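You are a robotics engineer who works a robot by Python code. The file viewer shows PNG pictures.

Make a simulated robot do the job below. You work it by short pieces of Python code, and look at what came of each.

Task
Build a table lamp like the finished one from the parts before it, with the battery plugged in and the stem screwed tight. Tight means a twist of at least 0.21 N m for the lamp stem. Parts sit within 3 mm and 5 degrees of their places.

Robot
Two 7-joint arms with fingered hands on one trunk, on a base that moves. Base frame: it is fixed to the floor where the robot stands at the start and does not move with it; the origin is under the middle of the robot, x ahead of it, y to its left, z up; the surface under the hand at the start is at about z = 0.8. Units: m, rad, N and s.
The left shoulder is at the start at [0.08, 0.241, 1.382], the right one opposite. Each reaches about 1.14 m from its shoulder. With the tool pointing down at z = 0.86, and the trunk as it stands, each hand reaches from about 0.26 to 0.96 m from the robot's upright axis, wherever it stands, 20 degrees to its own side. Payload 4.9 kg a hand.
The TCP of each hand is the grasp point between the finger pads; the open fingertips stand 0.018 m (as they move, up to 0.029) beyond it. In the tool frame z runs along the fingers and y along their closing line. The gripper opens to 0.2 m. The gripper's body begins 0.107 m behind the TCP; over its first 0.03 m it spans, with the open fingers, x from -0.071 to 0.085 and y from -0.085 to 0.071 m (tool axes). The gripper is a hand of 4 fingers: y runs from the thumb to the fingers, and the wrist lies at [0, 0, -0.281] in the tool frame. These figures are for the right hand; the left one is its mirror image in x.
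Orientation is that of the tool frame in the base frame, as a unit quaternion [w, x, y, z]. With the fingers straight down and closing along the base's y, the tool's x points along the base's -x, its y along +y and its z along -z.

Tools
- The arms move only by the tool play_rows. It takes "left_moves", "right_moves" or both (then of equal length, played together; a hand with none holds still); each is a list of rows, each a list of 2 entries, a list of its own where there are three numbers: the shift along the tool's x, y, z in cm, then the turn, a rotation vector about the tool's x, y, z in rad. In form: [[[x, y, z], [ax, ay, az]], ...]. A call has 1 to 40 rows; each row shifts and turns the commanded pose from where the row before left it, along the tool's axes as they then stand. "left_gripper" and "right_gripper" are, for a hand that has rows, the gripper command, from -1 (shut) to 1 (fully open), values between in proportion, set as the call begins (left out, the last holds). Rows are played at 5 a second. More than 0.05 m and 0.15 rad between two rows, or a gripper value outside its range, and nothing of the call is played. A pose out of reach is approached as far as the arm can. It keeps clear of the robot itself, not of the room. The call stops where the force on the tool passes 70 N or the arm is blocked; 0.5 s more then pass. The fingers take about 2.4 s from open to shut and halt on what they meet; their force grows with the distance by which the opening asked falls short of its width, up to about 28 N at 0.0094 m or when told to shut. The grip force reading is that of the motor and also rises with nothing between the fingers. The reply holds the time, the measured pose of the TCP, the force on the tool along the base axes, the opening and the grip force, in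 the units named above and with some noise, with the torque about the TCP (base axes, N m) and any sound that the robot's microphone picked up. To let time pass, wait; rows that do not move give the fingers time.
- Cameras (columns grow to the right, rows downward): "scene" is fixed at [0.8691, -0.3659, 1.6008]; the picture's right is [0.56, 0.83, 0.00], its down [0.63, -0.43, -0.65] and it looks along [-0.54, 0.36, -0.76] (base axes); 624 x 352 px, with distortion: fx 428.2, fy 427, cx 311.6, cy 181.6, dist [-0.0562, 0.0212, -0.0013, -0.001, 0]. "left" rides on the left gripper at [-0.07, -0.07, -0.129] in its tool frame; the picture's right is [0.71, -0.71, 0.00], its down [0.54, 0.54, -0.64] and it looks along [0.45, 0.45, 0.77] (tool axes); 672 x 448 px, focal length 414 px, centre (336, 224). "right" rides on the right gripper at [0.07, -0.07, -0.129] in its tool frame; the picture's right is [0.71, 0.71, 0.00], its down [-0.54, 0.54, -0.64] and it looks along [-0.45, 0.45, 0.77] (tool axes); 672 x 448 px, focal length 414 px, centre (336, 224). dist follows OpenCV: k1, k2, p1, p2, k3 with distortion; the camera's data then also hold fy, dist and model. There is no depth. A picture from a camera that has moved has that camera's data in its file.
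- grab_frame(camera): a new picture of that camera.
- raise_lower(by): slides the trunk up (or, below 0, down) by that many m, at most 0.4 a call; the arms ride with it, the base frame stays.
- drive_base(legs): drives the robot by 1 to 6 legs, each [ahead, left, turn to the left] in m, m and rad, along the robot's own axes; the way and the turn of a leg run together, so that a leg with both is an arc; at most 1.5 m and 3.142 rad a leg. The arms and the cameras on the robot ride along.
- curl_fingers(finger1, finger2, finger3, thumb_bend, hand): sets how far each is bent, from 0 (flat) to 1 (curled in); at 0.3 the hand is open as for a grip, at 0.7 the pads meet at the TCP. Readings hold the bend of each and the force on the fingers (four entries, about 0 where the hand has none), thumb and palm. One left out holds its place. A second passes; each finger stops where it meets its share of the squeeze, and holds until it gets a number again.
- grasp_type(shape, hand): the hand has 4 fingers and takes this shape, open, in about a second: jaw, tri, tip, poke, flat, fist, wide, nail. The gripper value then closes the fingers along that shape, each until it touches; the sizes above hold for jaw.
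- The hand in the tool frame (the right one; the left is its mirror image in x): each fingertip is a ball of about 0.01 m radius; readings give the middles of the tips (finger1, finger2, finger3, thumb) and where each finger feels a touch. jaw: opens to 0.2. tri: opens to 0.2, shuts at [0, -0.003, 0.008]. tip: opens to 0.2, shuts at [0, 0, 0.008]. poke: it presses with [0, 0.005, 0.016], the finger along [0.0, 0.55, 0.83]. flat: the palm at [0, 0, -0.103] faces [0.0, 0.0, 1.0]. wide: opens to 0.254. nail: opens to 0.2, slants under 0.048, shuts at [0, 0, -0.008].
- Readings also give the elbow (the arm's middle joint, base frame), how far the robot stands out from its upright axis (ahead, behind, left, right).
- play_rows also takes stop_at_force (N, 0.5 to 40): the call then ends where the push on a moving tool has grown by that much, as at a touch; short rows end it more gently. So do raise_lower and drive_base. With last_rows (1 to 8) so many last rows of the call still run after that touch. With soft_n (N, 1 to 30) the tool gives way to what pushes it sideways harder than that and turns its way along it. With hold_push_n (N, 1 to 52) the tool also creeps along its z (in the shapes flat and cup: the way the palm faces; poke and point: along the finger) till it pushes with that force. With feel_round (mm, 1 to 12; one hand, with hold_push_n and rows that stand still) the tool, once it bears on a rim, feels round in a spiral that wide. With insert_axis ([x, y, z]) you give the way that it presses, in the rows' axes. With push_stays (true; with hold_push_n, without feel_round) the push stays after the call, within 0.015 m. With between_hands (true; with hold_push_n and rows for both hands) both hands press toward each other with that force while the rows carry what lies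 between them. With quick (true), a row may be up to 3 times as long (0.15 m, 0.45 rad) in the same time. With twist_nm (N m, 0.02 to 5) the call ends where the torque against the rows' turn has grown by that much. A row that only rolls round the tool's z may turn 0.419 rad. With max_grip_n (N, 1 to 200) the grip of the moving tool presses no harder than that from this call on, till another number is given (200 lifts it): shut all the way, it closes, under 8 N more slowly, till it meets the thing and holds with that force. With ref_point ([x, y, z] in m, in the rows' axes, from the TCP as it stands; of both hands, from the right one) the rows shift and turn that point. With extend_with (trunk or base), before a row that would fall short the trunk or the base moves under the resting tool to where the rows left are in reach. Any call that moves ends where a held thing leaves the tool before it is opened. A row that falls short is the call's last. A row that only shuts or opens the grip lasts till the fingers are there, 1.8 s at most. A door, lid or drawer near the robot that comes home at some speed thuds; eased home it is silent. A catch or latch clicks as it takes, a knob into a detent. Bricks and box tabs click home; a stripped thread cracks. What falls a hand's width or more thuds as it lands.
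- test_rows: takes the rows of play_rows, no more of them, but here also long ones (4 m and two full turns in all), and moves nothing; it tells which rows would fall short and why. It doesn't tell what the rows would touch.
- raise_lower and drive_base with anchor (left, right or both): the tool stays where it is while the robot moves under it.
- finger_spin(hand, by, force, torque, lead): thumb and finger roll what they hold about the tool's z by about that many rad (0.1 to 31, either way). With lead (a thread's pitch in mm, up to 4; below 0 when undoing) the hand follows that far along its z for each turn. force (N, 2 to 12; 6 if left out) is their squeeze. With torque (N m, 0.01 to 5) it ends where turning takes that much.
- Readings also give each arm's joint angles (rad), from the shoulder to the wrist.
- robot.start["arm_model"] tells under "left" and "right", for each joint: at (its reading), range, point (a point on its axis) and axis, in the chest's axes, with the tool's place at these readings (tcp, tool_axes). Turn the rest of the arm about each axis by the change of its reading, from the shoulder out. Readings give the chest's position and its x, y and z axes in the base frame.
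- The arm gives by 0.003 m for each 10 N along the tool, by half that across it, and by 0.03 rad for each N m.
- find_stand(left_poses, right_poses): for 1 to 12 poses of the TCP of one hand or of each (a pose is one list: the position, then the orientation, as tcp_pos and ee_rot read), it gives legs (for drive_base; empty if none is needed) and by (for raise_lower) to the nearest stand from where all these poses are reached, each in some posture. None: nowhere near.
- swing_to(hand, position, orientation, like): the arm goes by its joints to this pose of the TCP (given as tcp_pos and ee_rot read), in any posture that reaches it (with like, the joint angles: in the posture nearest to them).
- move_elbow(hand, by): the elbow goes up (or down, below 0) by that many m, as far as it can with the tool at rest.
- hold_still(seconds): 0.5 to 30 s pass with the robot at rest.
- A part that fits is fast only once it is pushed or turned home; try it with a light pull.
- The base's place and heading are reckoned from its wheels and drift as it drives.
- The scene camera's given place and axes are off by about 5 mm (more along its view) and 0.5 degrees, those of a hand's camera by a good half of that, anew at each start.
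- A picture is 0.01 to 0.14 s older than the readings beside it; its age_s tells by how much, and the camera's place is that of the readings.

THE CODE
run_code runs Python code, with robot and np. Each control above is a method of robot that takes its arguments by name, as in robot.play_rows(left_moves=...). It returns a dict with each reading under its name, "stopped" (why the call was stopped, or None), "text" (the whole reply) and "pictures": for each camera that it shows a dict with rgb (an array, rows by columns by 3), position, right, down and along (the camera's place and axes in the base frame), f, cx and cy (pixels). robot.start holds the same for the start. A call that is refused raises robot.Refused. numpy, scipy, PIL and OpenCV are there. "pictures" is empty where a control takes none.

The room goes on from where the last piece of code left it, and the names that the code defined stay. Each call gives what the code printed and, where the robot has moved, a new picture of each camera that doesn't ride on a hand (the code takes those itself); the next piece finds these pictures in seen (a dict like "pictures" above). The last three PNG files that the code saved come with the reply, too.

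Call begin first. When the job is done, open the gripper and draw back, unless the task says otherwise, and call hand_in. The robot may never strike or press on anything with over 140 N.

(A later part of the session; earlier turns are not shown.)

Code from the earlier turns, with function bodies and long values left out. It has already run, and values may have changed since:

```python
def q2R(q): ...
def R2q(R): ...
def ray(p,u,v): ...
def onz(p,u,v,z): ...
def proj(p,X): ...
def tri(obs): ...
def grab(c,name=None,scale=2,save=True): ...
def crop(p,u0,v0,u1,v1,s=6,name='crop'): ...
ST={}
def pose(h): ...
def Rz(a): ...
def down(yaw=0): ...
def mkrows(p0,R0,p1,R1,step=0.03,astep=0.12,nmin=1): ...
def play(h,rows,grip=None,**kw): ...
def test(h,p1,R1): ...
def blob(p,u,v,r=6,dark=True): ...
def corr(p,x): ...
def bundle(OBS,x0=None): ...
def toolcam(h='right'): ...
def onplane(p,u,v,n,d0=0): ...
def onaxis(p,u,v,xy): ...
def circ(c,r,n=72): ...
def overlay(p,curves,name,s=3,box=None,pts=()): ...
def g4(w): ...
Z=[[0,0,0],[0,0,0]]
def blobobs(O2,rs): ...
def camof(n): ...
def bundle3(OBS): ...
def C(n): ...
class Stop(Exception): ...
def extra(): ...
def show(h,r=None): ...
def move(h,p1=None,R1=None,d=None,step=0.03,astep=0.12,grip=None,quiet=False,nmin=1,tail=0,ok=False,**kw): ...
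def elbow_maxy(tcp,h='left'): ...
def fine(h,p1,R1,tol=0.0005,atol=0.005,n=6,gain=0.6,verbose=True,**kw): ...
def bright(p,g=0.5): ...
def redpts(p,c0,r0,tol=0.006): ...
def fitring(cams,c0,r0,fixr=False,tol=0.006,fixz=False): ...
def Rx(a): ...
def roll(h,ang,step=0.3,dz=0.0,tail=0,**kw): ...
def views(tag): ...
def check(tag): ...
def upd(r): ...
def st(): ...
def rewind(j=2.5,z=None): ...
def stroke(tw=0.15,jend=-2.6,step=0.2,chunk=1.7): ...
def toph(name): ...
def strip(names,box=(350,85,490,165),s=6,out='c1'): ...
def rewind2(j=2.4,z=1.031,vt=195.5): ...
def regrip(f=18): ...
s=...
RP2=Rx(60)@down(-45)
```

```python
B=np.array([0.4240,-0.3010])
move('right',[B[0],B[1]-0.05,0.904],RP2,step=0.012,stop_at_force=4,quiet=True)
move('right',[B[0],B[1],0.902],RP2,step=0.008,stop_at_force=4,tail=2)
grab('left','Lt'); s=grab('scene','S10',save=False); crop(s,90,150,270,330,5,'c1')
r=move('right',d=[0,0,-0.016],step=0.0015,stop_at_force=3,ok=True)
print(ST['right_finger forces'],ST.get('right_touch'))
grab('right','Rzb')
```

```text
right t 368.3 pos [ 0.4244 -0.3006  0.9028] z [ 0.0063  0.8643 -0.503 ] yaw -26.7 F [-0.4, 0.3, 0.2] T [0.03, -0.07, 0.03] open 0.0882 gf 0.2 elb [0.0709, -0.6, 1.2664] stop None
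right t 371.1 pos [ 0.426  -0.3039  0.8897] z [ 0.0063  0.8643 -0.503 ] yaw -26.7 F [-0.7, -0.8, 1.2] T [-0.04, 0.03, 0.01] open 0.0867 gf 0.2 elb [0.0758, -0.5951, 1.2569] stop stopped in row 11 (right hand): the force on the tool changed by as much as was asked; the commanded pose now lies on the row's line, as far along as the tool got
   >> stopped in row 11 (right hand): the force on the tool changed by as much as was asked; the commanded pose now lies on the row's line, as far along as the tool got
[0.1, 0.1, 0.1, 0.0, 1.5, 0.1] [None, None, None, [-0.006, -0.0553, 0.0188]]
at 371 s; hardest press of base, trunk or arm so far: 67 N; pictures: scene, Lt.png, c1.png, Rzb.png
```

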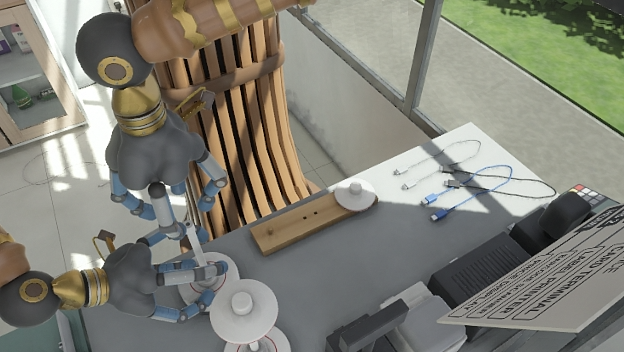

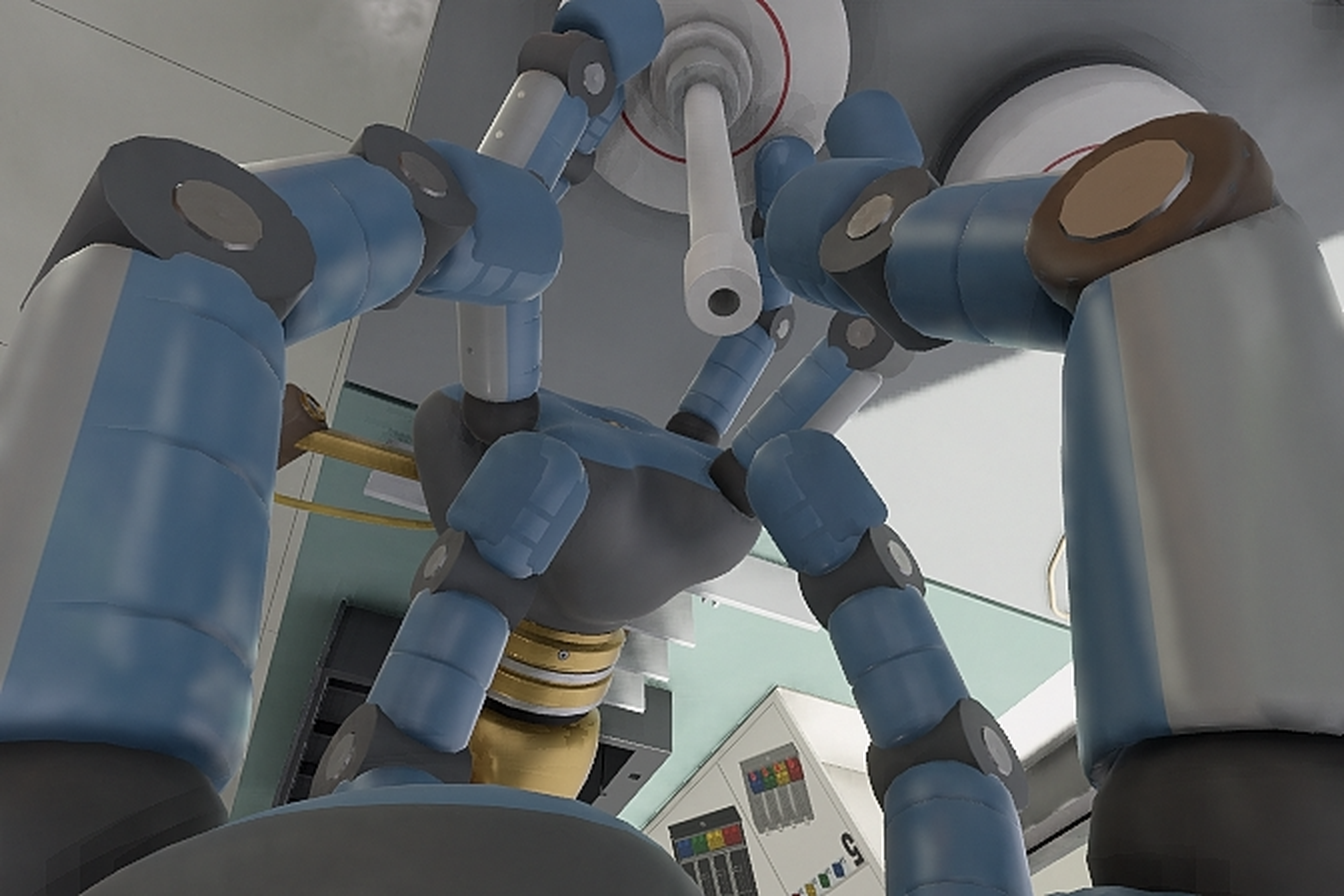

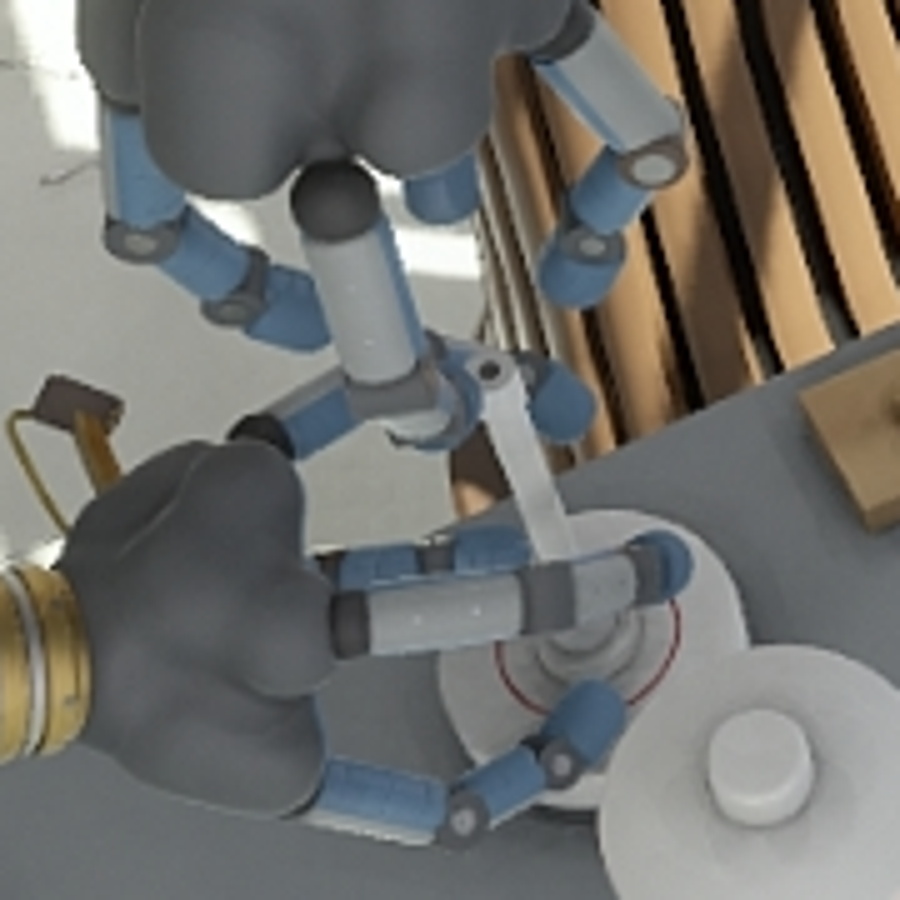

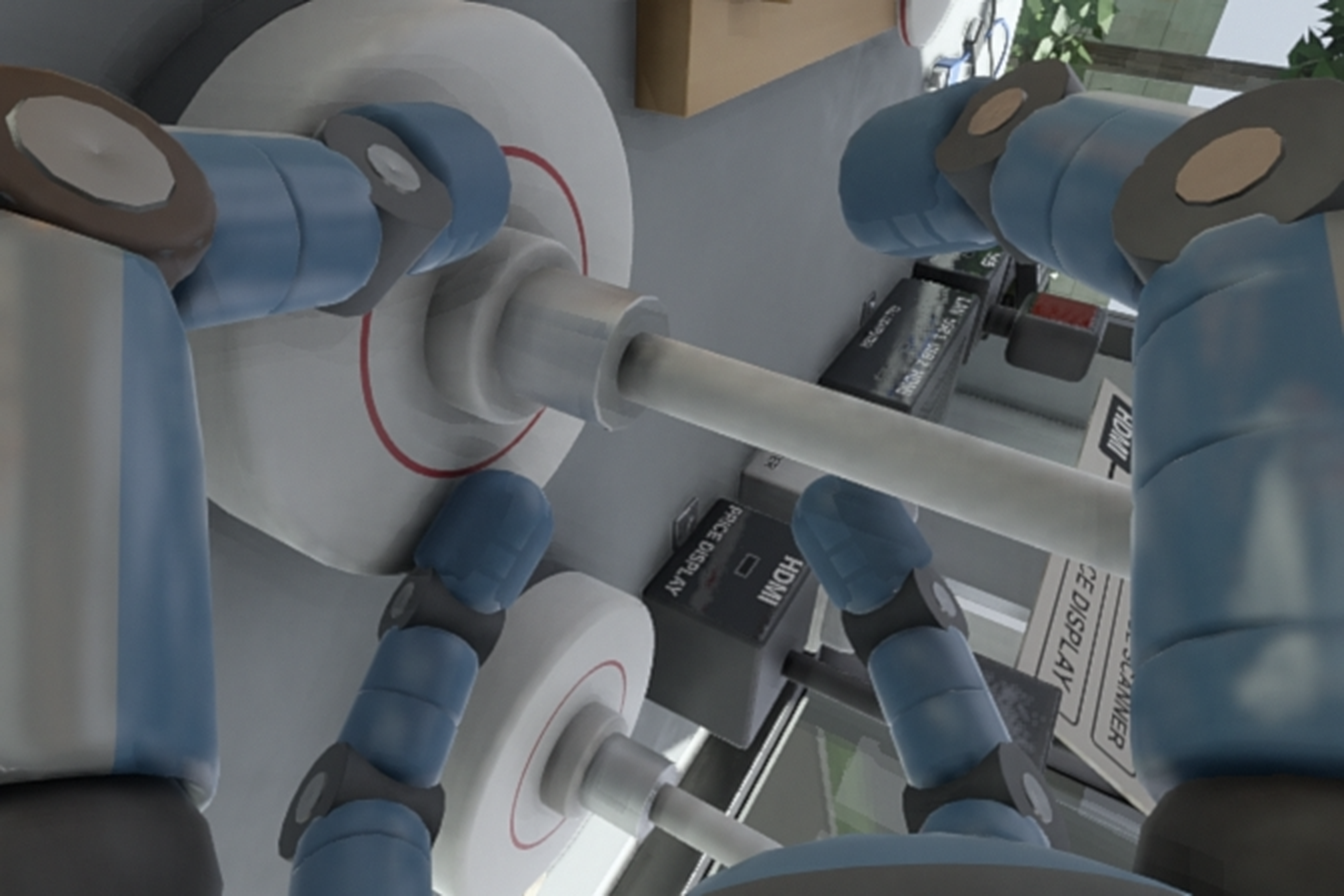

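```python
for i in range(8):
    move('right',d=[0,0,-0.0015],tail=3,quiet=True); print(ST['right_tcp_pos'],ST.get('right_mean force'),ST['right_finger forces'],ST['right_fingertips'][2:])
    if ST['right_mean force'][2]>15: break
show('right'); print(ST.get('right_touch'))
grab('right','Rzc'); grab('left','Lu',save=False)
```

```text
[0.425, -0.3032, 0.8879] [-0.38, -1.12, 5.04] [0.1, 0.0, 1.1, 0.1, 4.5, 0.1] [[-0.053, 0.0006, 0.0083], [0.0, -0.053, 0.0076]]
[0.425, -0.3029, 0.8876] [-0.61, -1.2, 9.38] [0.0, 0.1, 3.0, 0.1, 7.7, 0.1] [[-0.0535, 0.0002, 0.0083], [0.0, -0.053, 0.0076]]
[0.4249, -0.3032, 0.8876] [0.12, -0.85, 13.71] [0.0, 0.0, 4.1, 0.0, 10.2, 0.0] [[-0.0533, 0.0, 0.0076], [0.0, -0.053, 0.0076]]
[0.4255, -0.303, 0.8882] [0.02, -0.85, 17.32] [0.1, 0.0, 6.4, 0.0, 11.4, 0.1] [[-0.0523, -0.0001, 0.0076], [0.0, -0.053, 0.0076]]
right t 375.7 pos [ 0.4255 -0.303   0.8882] z [ 0.0033  0.864  -0.5035] yaw -26.8 F [-0.5, -0.9, 18.1] T [-0.18, 0.19, -0.04] open 0.0878 gf 0.0 elb [0.0758, -0.5907, 1.2556] stop None
[None, None, [-0.0606, -0.0061, 0.0138], [-0.0063, -0.0558, 0.0197]]
at 376 s; hardest press of base, trunk or arm so far: 67 N; pictures: scene, Rzc.png
```

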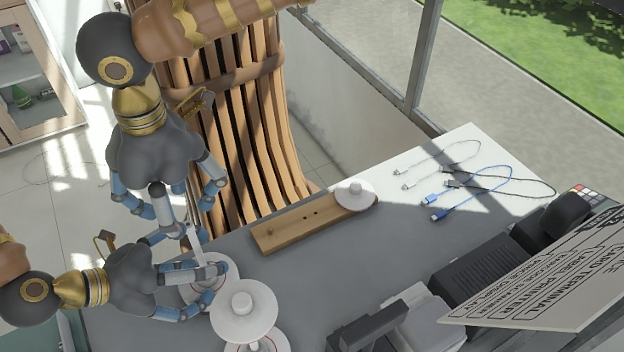

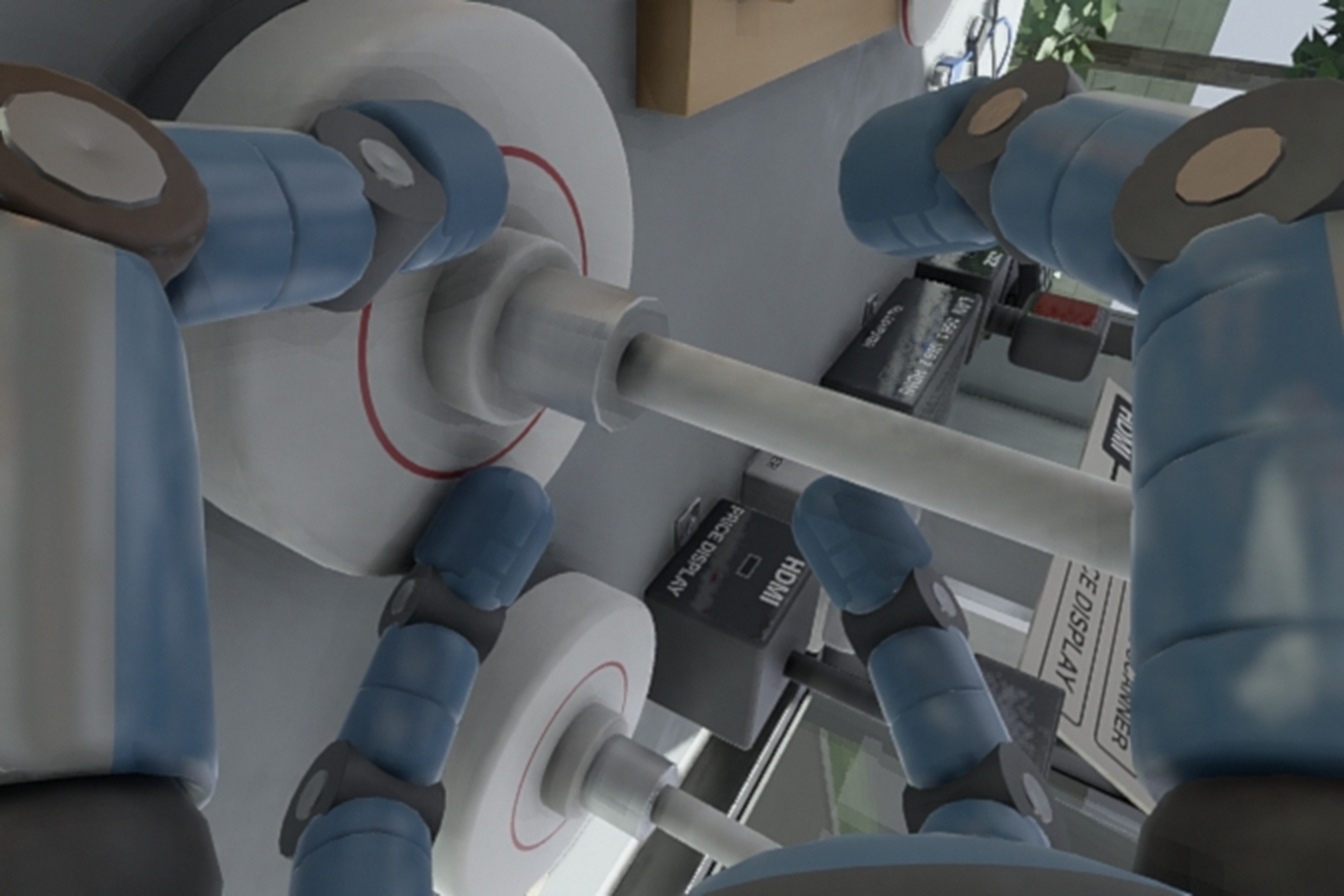

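```python
move('right',d=[0,0,-0.003],step=0.0015,tail=3); print(ST.get('right_mean force'),ST['right_finger forces'])
p=grab('left','Lu',save=False); h1=blob(p,361.5,150,r=14); print(h1,onz(C('Lu'),*h1,1.0245))
move('left',[0.4243,-0.3003,1.052],step=0.008,tail=1,quiet=True)
roll('left',-1.75,tail=3); st()
p=grab('left','Lv'); uv=proj(C('Lv'),[0.4243,-0.3003,1.0245])[0]; h2=blob(p,*uv,r=16); h2=blob(p,*h2,r=14); print(uv,h2)
HT,e=tri([(C('Lu'),*h1),(C('Lv'),*h2)]); print(HT,e)
print('ring',fitring([C('Lv')],[0.424,-0.30,0.8432],0.035,fixr=True,fixz=True,tol=0.006))
```

```text
right t 377.2 pos [ 0.4242 -0.3029  0.8894] z [ 0.0036  0.863  -0.5053] yaw -27.0 F [-1.0, -1.6, 23.7] T [-0.23, 0.3, -0.03] open 0.0882 gf 0.1 elb [0.0774, -0.5916, 1.2553] stop None
[-2.55, -1.08, 24.38] [0.1, 0.0, 9.0, 0.1, 14.8, 0.0]
(np.float64(362.74926695806676), np.float64(151.97031861435997)) [ 0.4238 -0.2993  1.0245]
t 380.4 L [ 0.4238 -0.3012  1.0513] j7 1.634 F [0.0, 0.2, 0.0] T [-0.01, -0.01, 0.04] open 0.0613 gf 0.1 | R [0.4248, -0.3024, 0.8895] [-2.2, -0.9, 25.5] [-0.28, 0.07, 0.0]
[331.339  164.5804] (np.float64(339.0288591880901), np.float64(164.24189160265405))
[ 0.4225 -0.2982  1.0261] [array([-1.4, -1.2]), array([-1.3,  1.4])]
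ring (array([ 0.4229, -0.2983,  0.8432]), 0.035, [358], np.float64(0.59))
at 380 s; hardest press of base, trunk or arm so far: 67 N; pictures: scene, Lv.png
```

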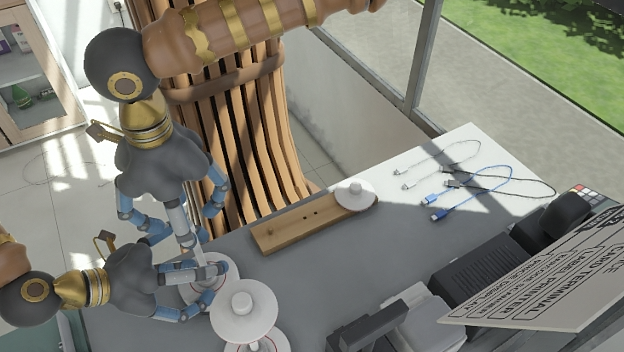

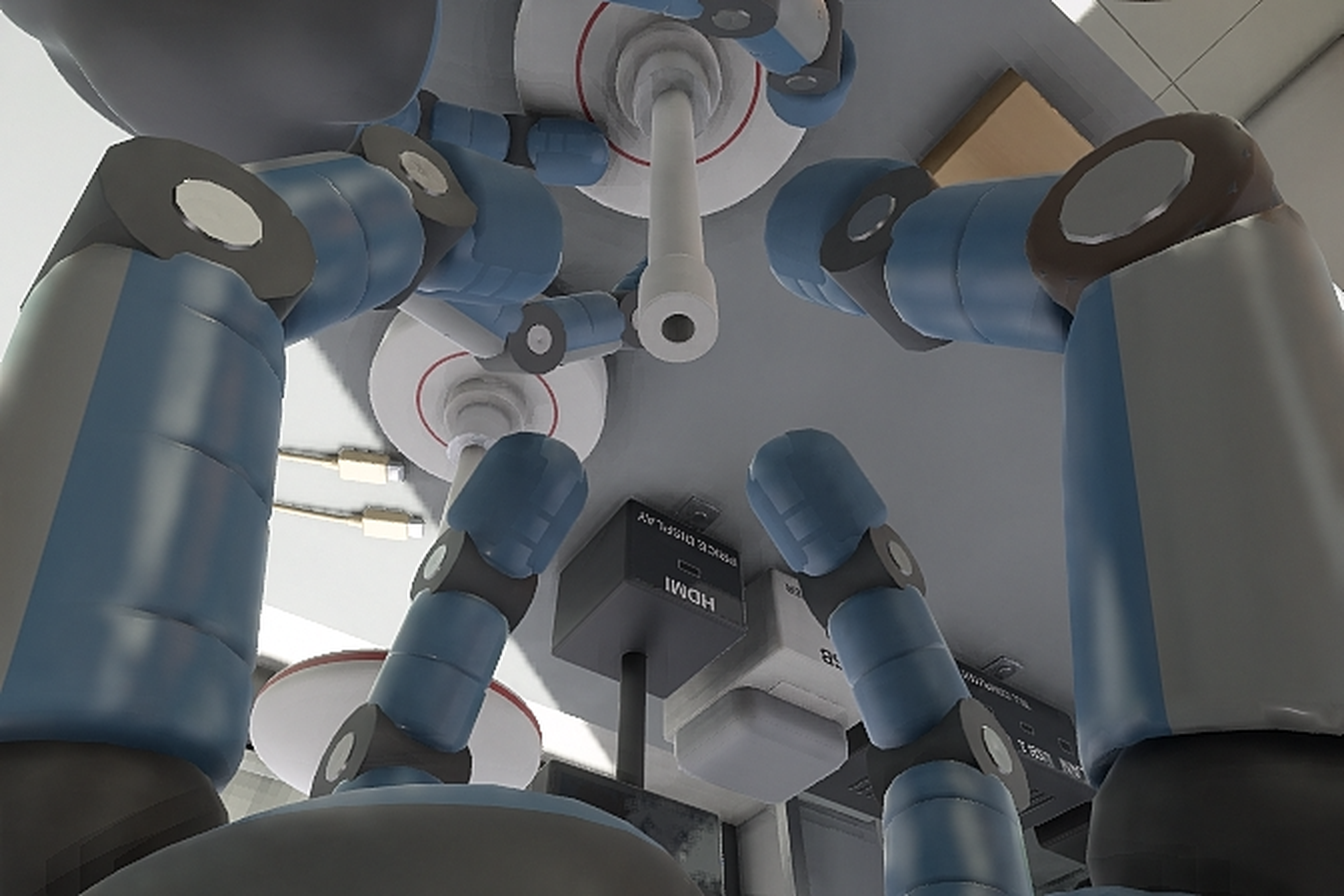

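```python
AX=np.array([0.4228,-0.2984])
def yawof(h):
    R=pose(h)[1]; return np.degrees(np.arctan2(-R[1,0],-R[0,0]))
RG=down(yawof('left'))
move('left',[*AX,1.045],RG,step=0.004,grip=g4(0.042),tail=2,quiet=True)
move('left',[*AX,1.0235],RG,step=0.005,stop_at_force=4,tail=2)
fine('left',[*AX,1.0235],RG,tol=0.0008,atol=0.008,n=3)
p=grab('left','Lw',save=False); u,v=blob(p,334,200,r=18); print('head',blob(p,u,v,r=16),'ring',fitring([C('Lw')],[0.424,-0.30,0.8432],0.035,fixr=True,fixz=True,tol=0.006))
regrip(f=18); print(ST.get('left_touch'),ST.get('left_mean force'))
grab('left','Lw2')
```

```text
left t 383.6 pos [ 0.4224 -0.2989  1.0222] z [-0.0031 -0.0025 -1.    ] yaw -102.9 F [-0.8, -0.1, -0.3] T [-0.04, -0.01, 0.0] open 0.042 gf 0.1 elb [0.4878, 0.0972, 1.4177] stop None
   err mm [0.4 0.5 1.3] [-0.002  0.003 -0.002]
   err mm [1.1 0.6 0.5] [-0.002 -0.004  0.   ]
   err mm [-0.5 -0.6 -0.2] [ 0.005 -0.003  0.001]
left t 385.0 pos [ 0.4233 -0.2978  1.0237] z [ 0.0059  0.0022 -1.    ] yaw -102.8 F [-0.3, -0.2, 0.0] T [0.0, 0.02, 0.01] open 0.042 gf 0.0 elb [0.4913, 0.0982, 1.4182] stop None
head (np.float64(334.44801913669835), np.float64(199.75223274279878)) ring (array([ 0.4233, -0.2994,  0.8432]), 0.035, [374], np.float64(0.56))
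t 388.5 L [ 0.423  -0.298   1.0235] j7 1.628 F [-0.1, 0.2, 0.0] T [-0.04, -0.01, 0.01] open 0.011 gf 12.8 | R [0.4258, -0.3018, 0.8883] [-2.8, -1.2, 26.0] [-0.31, -0.07, 0.13]
[10.1, 13.7, 12.0, 0.1, 14.2, 0.0] [[-0.0152, 0.0, 0.008], [-0.0001, 0.0149, 0.009], [0.0164, -0.0002, 0.0072], [-0.0003, -0.016, 0.0077]]
[[-0.0079, -0.0009, 0.0082], [0.0012, 0.0095, 0.0086], [0.0083, 0.0001, 0.0081], [0.0001, -0.0089, 0.0088]] [-0.67, -0.05, 0.07]
at 389 s; hardest press of base, trunk or arm so far: 67 N; pictures: scene, Lw2.png
```

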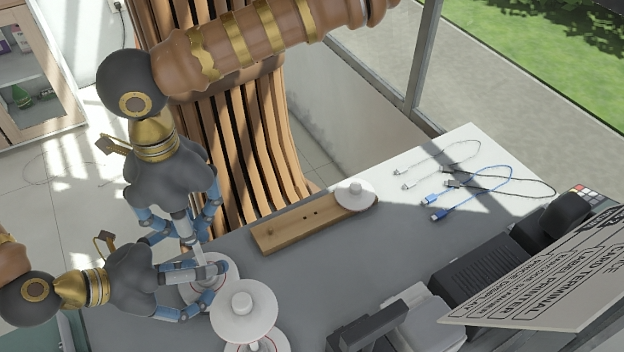

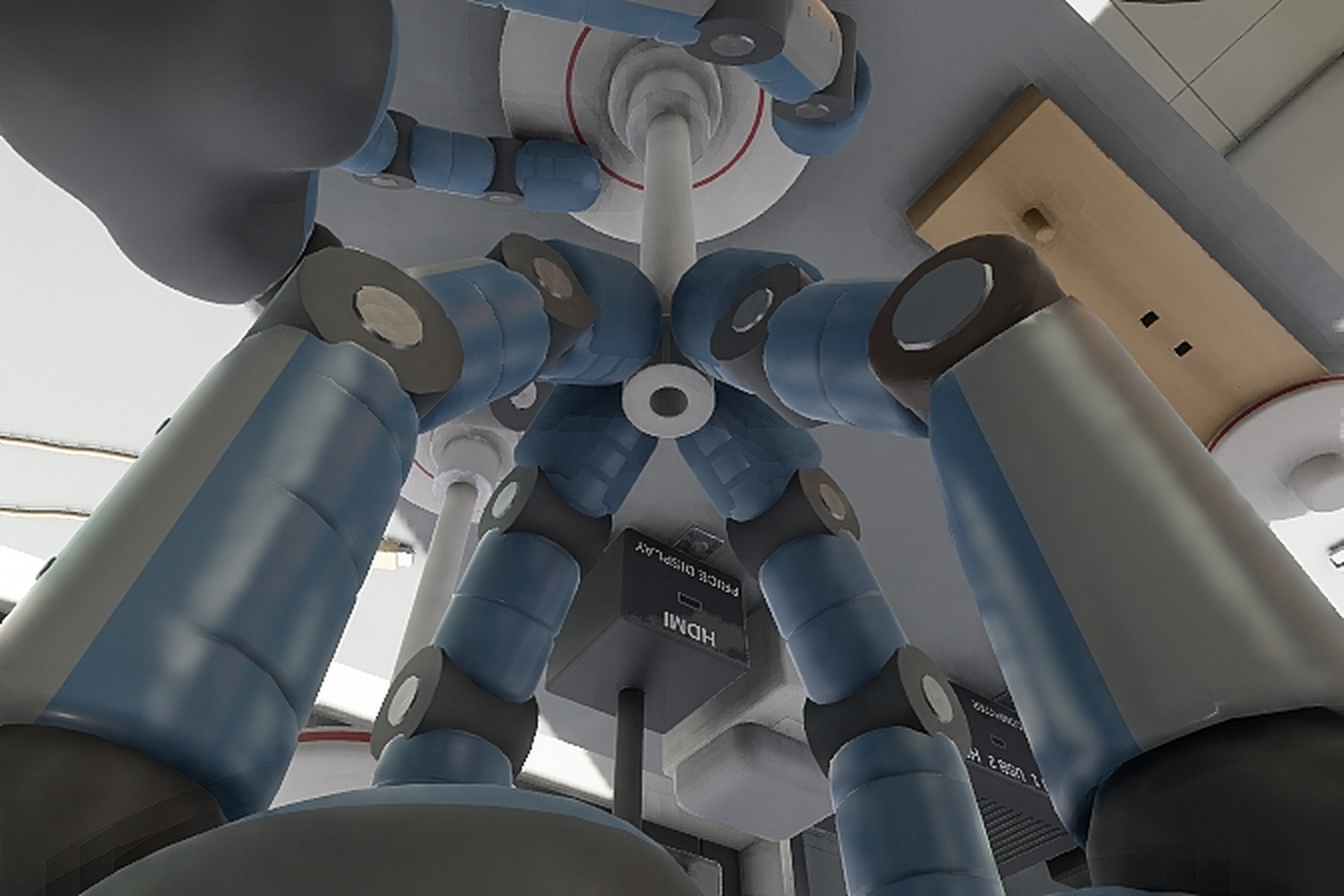

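```python
def tq(n=6):
    T=[];TR=[]
    for i in range(n):
        upd(robot.hold_still(seconds=0.5)); T.append(ST['left_ft_torque']); TR.append(ST['right_ft_torque'])
    T=np.array(T); print('   Tz',T[:,2],'mean %.3f'%T[:,2].mean(),'right Tz %.3f'%np.array(TR)[:,2].mean(),'F',ST.get('left_mean force')); return T[:,2].mean()
play('left',[Z]*6,-1,max_grip_n=22); st(); print(ST['left_finger forces'],ST['left_fingertips'])
T0=tq(); grab('right','K0',save=False)
for i in range(4):
    r=roll('left',0.7,step=0.07,hold_push_n=2,twist_nm=0.15); st(); print('   ',ST['left_finger forces'],ST['left_fingertips'])
    if r['stopped'] or np.abs(np.array(ST['left_fingertips'])[:,:2].mean(0)).max()>0.002: break
tq(); grab('right','K1',save=False); strip(['K0','K1'],box=(170,90,370,250),s=4)
```

```text
t 389.8 L [ 0.423  -0.298   1.0235] j7 1.627 F [0.0, -0.3, 0.9] T [0.01, -0.01, -0.03] open 0.011 gf 15.7 | R [0.4259, -0.3017, 0.8884] [-3.9, 0.5, 27.0] [-0.3, -0.25, -0.19]
[11.5, 16.1, 13.7, 0.0, 16.3, 0.0] [[-0.0152, 0.0, 0.008], [-0.0001, 0.0149, 0.009], [0.0164, -0.0002, 0.0072], [-0.0003, -0.016, 0.0077]]
   Tz [-0.02  0.01 -0.04  0.01  0.   -0.01] mean -0.008 right Tz -0.062 F [-0.35, -0.57, 0.4]
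t 395.8 L [ 0.4225 -0.2993  1.0223] j7 1.159 F [-1.6, -1.9, 1.5] T [0.02, 0.01, 0.13] open 0.0109 gf 21.8 | R [0.4228, -0.3023, 0.894] [-2.6, 1.8, 16.2] [-0.18, -0.25, -0.04]
   >> stopped in row 8 (left hand): the torque grew by the amount asked; the commanded pose is now the measured one
    [21.4, 22.6, 23.1, 0.0, 22.7, 0.0] [[-0.0142, 0.0009, 0.0074], [0.0008, 0.0151, 0.0087], [0.016, -0.0014, 0.0076], [0.0002, -0.0153, 0.0082]]
   Tz [0.1  0.12 0.13 0.09 0.1  0.1 ] mean 0.107 right Tz 0.003 F [-1.78, 1.1, 1.91]
at 399 s; hardest press of base, trunk or arm so far: 67 N; pictures: scene, c1.png
```

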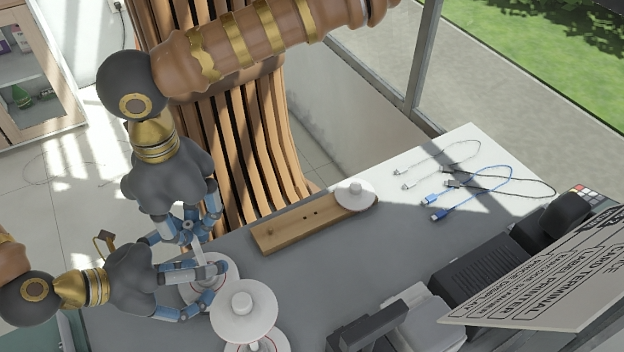

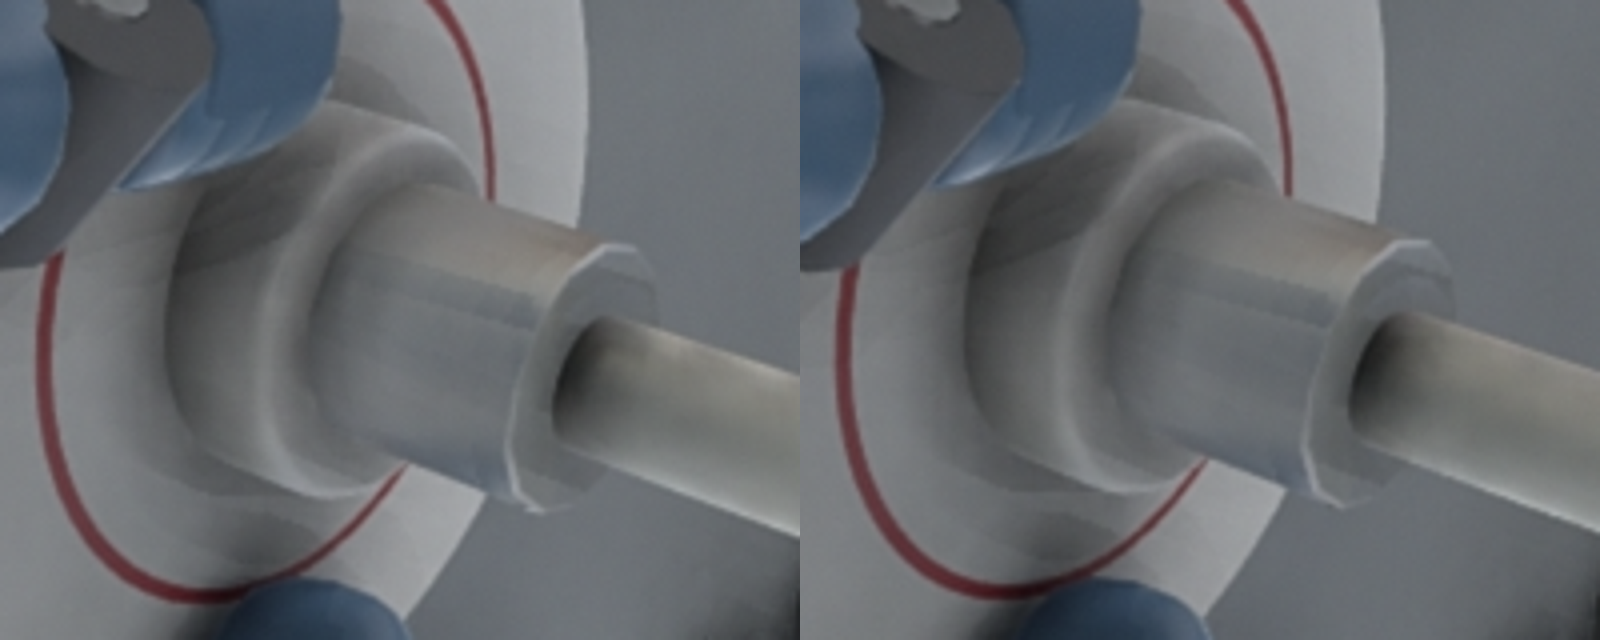

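```python
show('right'); print(ST.get('right_mean force'),ST['right_finger forces'],ST['right_joint angles'])
for i in range(3):
    if ST['right_mean force'][2]>21: break
    move('right',d=[0,0,-0.001],tail=3,quiet=True); print(ST['right_tcp_pos'],ST.get('right_mean force'))
play('left',[Z]*5,-1,max_grip_n=26)
for i in range(10):
    r=roll('left',0.04,step=0.02,tail=1,twist_nm=0.12); st(); t=tq(3)-T0
    off=np.abs(np.array(ST['left_fingertips'])[:,:2].mean(0)).max()
    if t>0.27 or off>0.002: break
print(t,off,ST['left_finger forces'])
grab('right','K2',save=False); strip(['K1','K2'],box=(170,90,370,250),s=4)
```

```text
right t 398.9 pos [ 0.4249 -0.3014  0.8898] z [-0.0015  0.8624 -0.5063] yaw -26.2 F [1.1, 0.6, 3.3] T [-0.04, 0.08, 0.02] open 0.0869 gf 0.1 elb [0.0761, -0.5931, 1.255] stop None
[0.88, 0.17, 3.74] [0.0, 0.0, 0.1, 0.0, 3.2, 0.1] [1.679, 0.949, -2.171, 1.536, 2.047, -1.134, -1.145]
[0.425, -0.3031, 0.8892] [-0.34, -0.03, 6.09]
[0.4248, -0.3026, 0.8887] [-0.43, -0.89, 8.92]
[0.4248, -0.3032, 0.8887] [-0.94, 0.14, 12.64]
t 405.4 L [ 0.4232 -0.2977  1.0222] j7 1.122 F [0.1, 1.1, 1.7] T [0.03, -0.01, 0.11] open 0.0117 gf 25.8 | R [0.4249, -0.303, 0.889] [-1.5, 1.6, 14.1] [-0.1, 0.18, -0.11]
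   Tz [0.09 0.1  0.14] mean 0.110 right Tz -0.013 F [-0.25, 1.98, 1.68]
t 408.0 L [ 0.423  -0.2976  1.0223] j7 1.082 F [2.8, 0.2, 0.3] T [-0.02, -0.03, 0.2] open 0.0117 gf 26.1 | R [0.4249, -0.3031, 0.8889] [-0.9, 0.5, 12.4] [-0.09, 0.15, -0.18]
   Tz [0.2  0.19 0.17] mean 0.187 right Tz -0.063 F [2.18, 0.24, -0.2]
t 410.7 L [ 0.4231 -0.2977  1.0222] j7 1.049 F [0.0, 1.6, 2.5] T [0.07, -0.03, 0.24] open 0.011 gf 25.5 | R [0.4247, -0.303, 0.8889] [-3.0, 0.5, 12.7] [-0.12, 0.1, -0.05]
   Tz [0.21 0.26 0.2 ] mean 0.223 right Tz 0.013 F [-0.27, 2.06, 2.06]
t 413.3 L [ 0.4231 -0.2977  1.0224] j7 1.004 F [0.3, 1.7, 0.7] T [0.02, 0.0, 0.24] open 0.0109 gf 25.6 | R [0.4248, -0.303, 0.8888] [-1.1, 1.4, 12.5] [-0.1, 0.13, -0.02]
   Tz [0.25 0.22 0.25] mean 0.240 right Tz -0.027 F [0.01, 1.64, 0.01]
t 415.9 L [ 0.4207 -0.302   1.0226] j7 0.958 F [-6.3, -2.4, 0.9] T [0.02, -0.05, -0.04] open 0.0112 gf 25.8 | R [0.425, -0.3031, 0.889] [-0.1, 1.6, 11.5] [-0.06, 0.03, 0.06]
   Tz [-0.04  0.04  0.01] mean 0.003 right Tz 0.033 F [-3.95, -6.72, 3.67]
0.011666666666666667 0.005525 [0.0, 0.1, 8.9, 0.0, 1.0, 0.0]
at 418 s; hardest press of base, trunk or arm so far: 67 N; pictures: scene, c1.png
```

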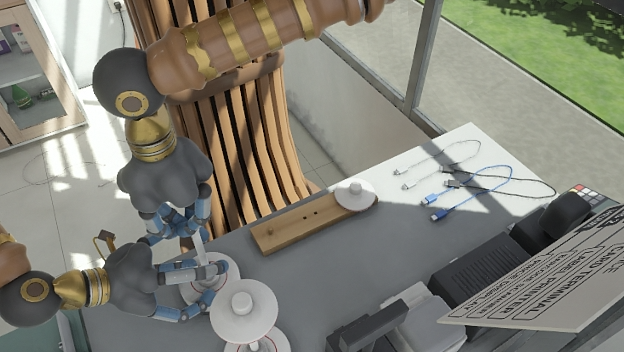

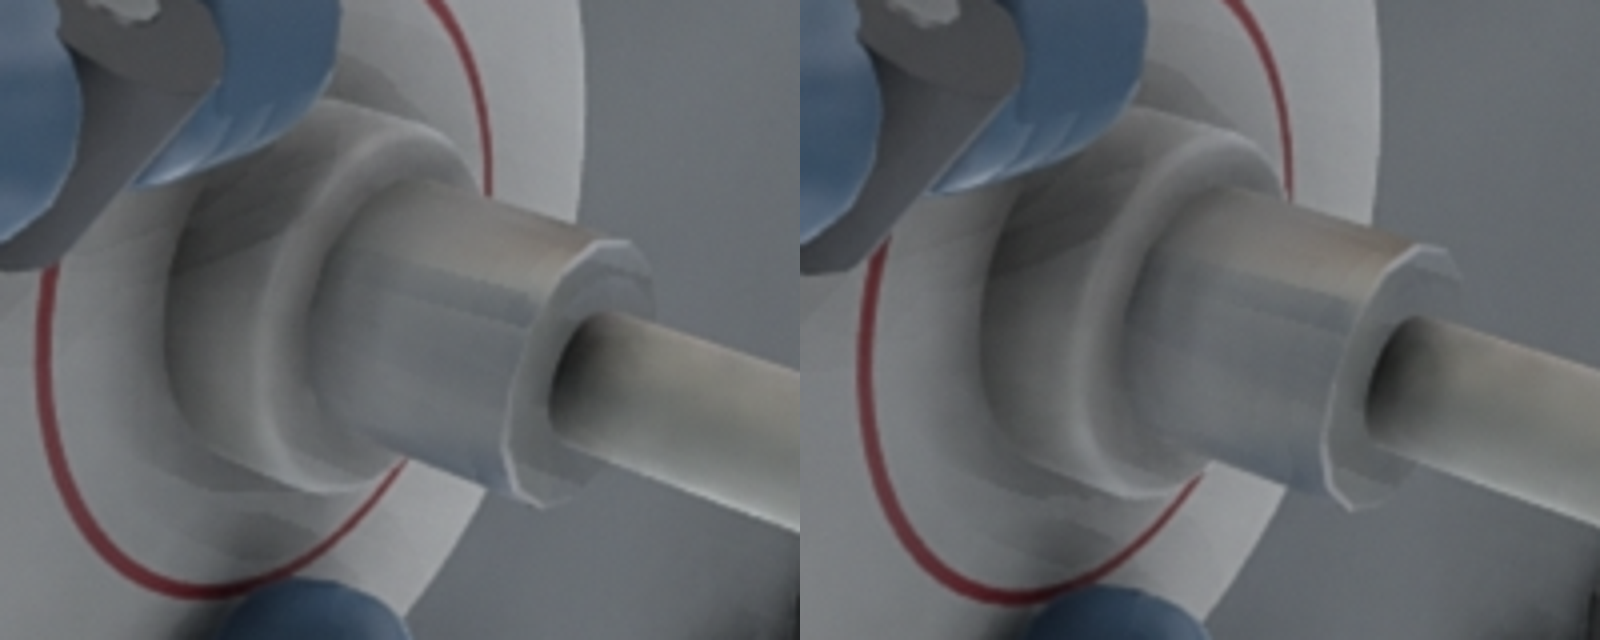

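```python
print(ST['left_fingertips'],ST.get('left_touch'))
grab('left','Lz0')
play('left',[Z]*6,g4(0.05)); st(); print(ST['left_finger forces'],ST['right_finger forces'])
grab('left','Lz1'); grab('right','K3',save=False); strip(['K1','K3'],box=(170,90,370,250),s=4)
```

```text
[[-0.0046, -0.0003, 0.0048], [-0.0176, 0.0109, 0.0076], [-0.0001, 0.01, 0.001], [0.0002, -0.0178, 0.0085]] [None, None, [0.0028, 0.0041, 0.0021], [0.0056, -0.0103, 0.0108]]
t 420.2 L [ 0.4206 -0.304   1.025 ] j7 0.956 F [0.0, -0.4, 0.3] T [-0.01, -0.02, 0.0] open 0.0491 gf 0.0 | R [0.426, -0.3021, 0.8892] [1.1, 1.8, 12.8] [-0.03, 0.09, 0.04]
[0.0, 0.0, 0.1, 0.0, 0.0, 0.0] [0.1, 0.0, 4.6, 0.0, 8.4, 0.0]
at 420 s; hardest press of base, trunk or arm so far: 67 N; pictures: scene, Lz0.png, Lz1.png, c1.png
```

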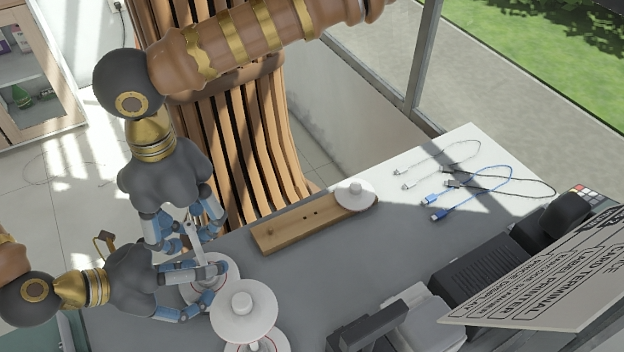

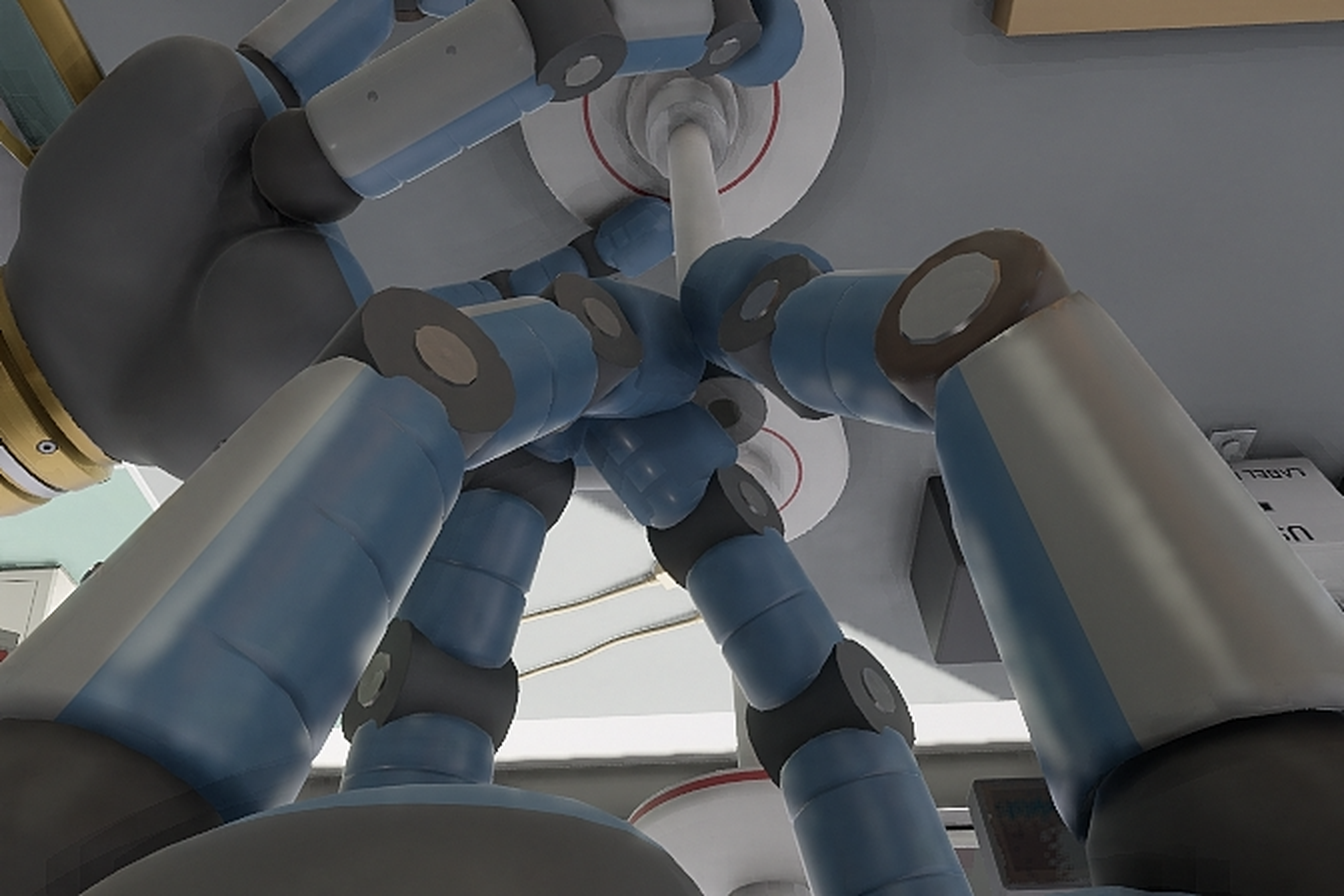

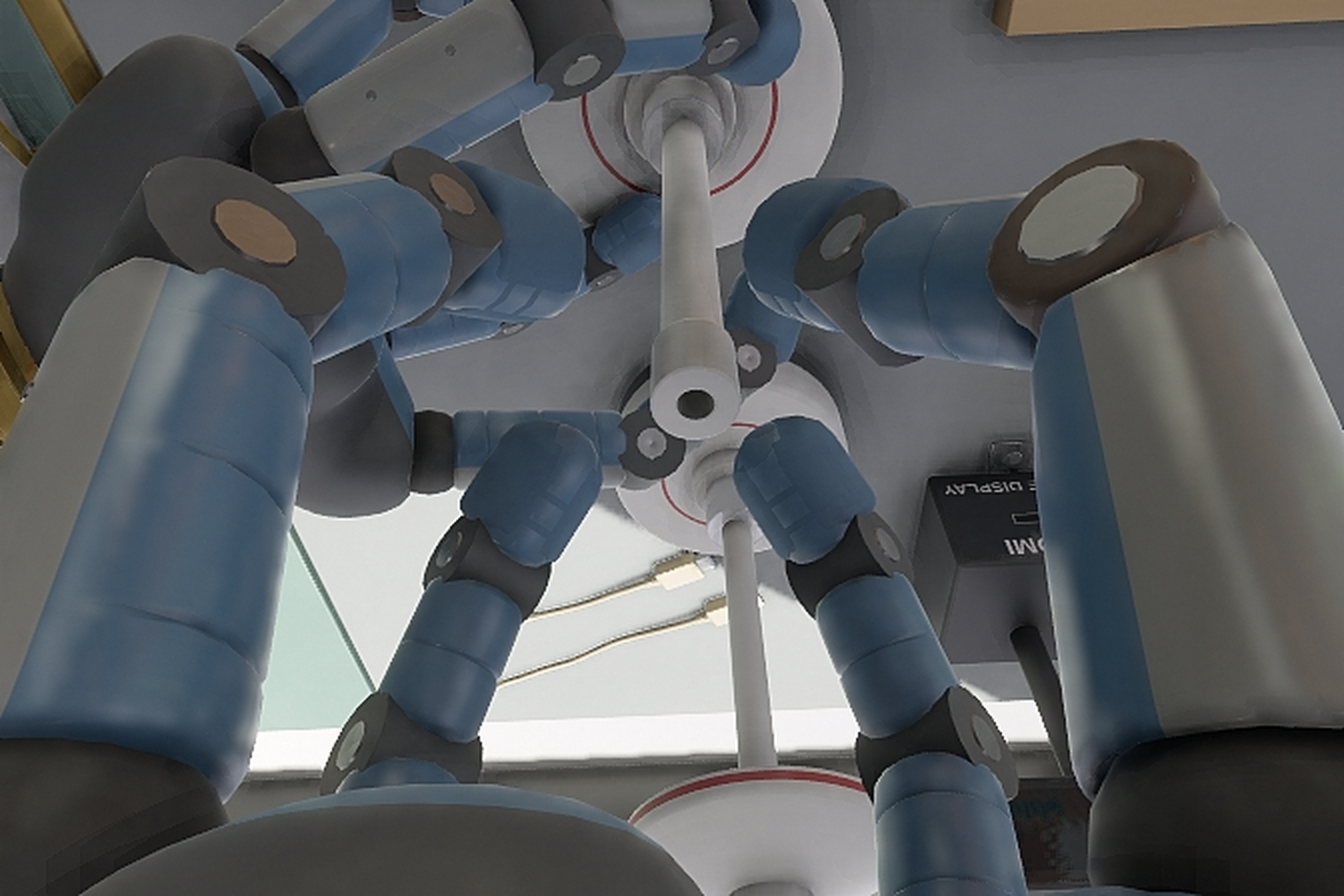

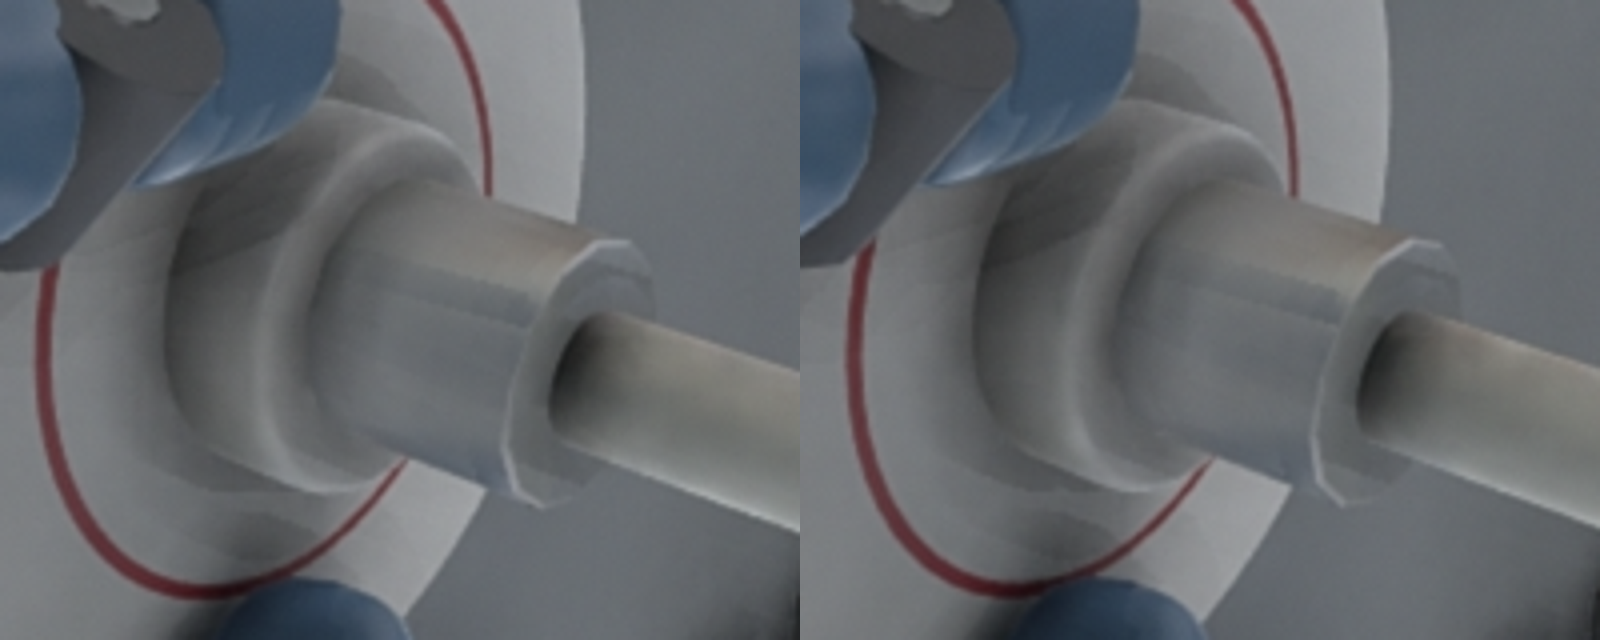

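```python
ax=list(map(float,pose('right')[1].T@[0,0,-1]))
r=play('right',[Z]*8,hold_push_n=24,insert_axis=ax,push_stays=True); show('right'); print(ST['right_finger forces'])
def centre(zrel=-0.002,n=3):
    for i in range(n):
        p=grab('left','Lc_',save=False); c=C('Lc_'); pL=pose('left')[0]
        uv=proj(c,[*AX,1.0255])[0]; u,v=blob(p,*uv,r=18); u,v=blob(p,u,v,r=16)
        rg=fitring([c],[*AX,0.8432],0.035,fixr=True,fixz=True,tol=0.006)[0]
        X=onaxis(c,u,v,rg[:2]); e=X+[0,0,zrel]-pL
        print('head',round(u,1),round(v,1),X,'ring',rg,'err mm',np.round(e*1000,1))
        if np.linalg.norm(e[:2])<0.001 and abs(e[2])<0.0018: break
        move('left',pL+0.75*e,down(yawof('left')),step=0.003,tail=2,quiet=True)
roll('left',-0.6,tail=1)
move('left',[*AX,1.0235],down(yawof('left')),step=0.003,tail=2,grip=g4(0.04))
centre(n=4)
regrip(f=17); play('left',[Z]*5); st(); print(ST['left_finger forces'],ST['left_fingertips'])
```

```text
right t 422.3 pos [ 0.4251 -0.3026  0.8879] z [ 0.0014  0.8633 -0.5047] yaw -26.4 F [-0.5, 0.8, 24.3] T [-0.15, 0.1, -0.1] open 0.0873 gf 0.0 elb [0.0769, -0.5924, 1.252] stop None
[0.0, 0.0, 9.8, 0.0, 14.4, 0.0]
left t 424.2 pos [ 0.4246 -0.2978  1.023 ] z [ 0.0016  0.0012 -1.    ] yaw -107.1 F [0.0, 0.4, -0.4] T [-0.05, 0.01, -0.01] open 0.0414 gf 6.4 elb [0.4914, 0.1015, 1.4128] stop None
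head 334.8 203.5 [ 0.4234 -0.2967  1.0241] ring [ 0.4239 -0.2977  0.8432] err mm [-1.2  1.1 -0.9]
head 332.5 205.8 [ 0.4247 -0.2969  1.0245] ring [ 0.4253 -0.2981  0.8432] err mm [2.7 0.7 0.2]
head 333.6 199.4 [ 0.4249 -0.2969  1.0241] ring [ 0.4253 -0.2977  0.8432] err mm [ 0.1  0.6 -1.4]
t 429.6 L [ 0.4251 -0.2964  1.0225] j7 1.541 F [-0.3, 1.1, 0.7] T [0.0, 0.02, 0.04] open 0.0128 gf 17.6 | R [0.4249, -0.3024, 0.8884] [0.3, 2.0, 23.7] [-0.17, -0.03, 0.15]
[14.7, 14.8, 14.8, 0.0, 17.3, 0.1] [[-0.0158, -0.0007, 0.0073], [0.0008, 0.0147, 0.0078], [0.015, 0.0001, 0.0079], [0.0004, -0.0162, 0.0081]]
t 430.9 L [ 0.4251 -0.2964  1.0225] j7 1.541 F [-0.6, -0.4, -0.1] T [-0.01, 0.03, 0.05] open 0.0128 gf 16.7 | R [0.4249, -0.3026, 0.8886] [-0.2, 0.9, 24.6] [-0.18, -0.1, -0.07]
[14.6, 14.8, 14.6, 0.1, 17.3, 0.0] [[-0.0158, -0.0007, 0.0073], [0.0008, 0.0147, 0.0078], [0.015, 0.0001, 0.0079], [0.0004, -0.0162, 0.0081]]
at 431 s; hardest press of base, trunk or arm so far: 67 N; pictures: scene
```

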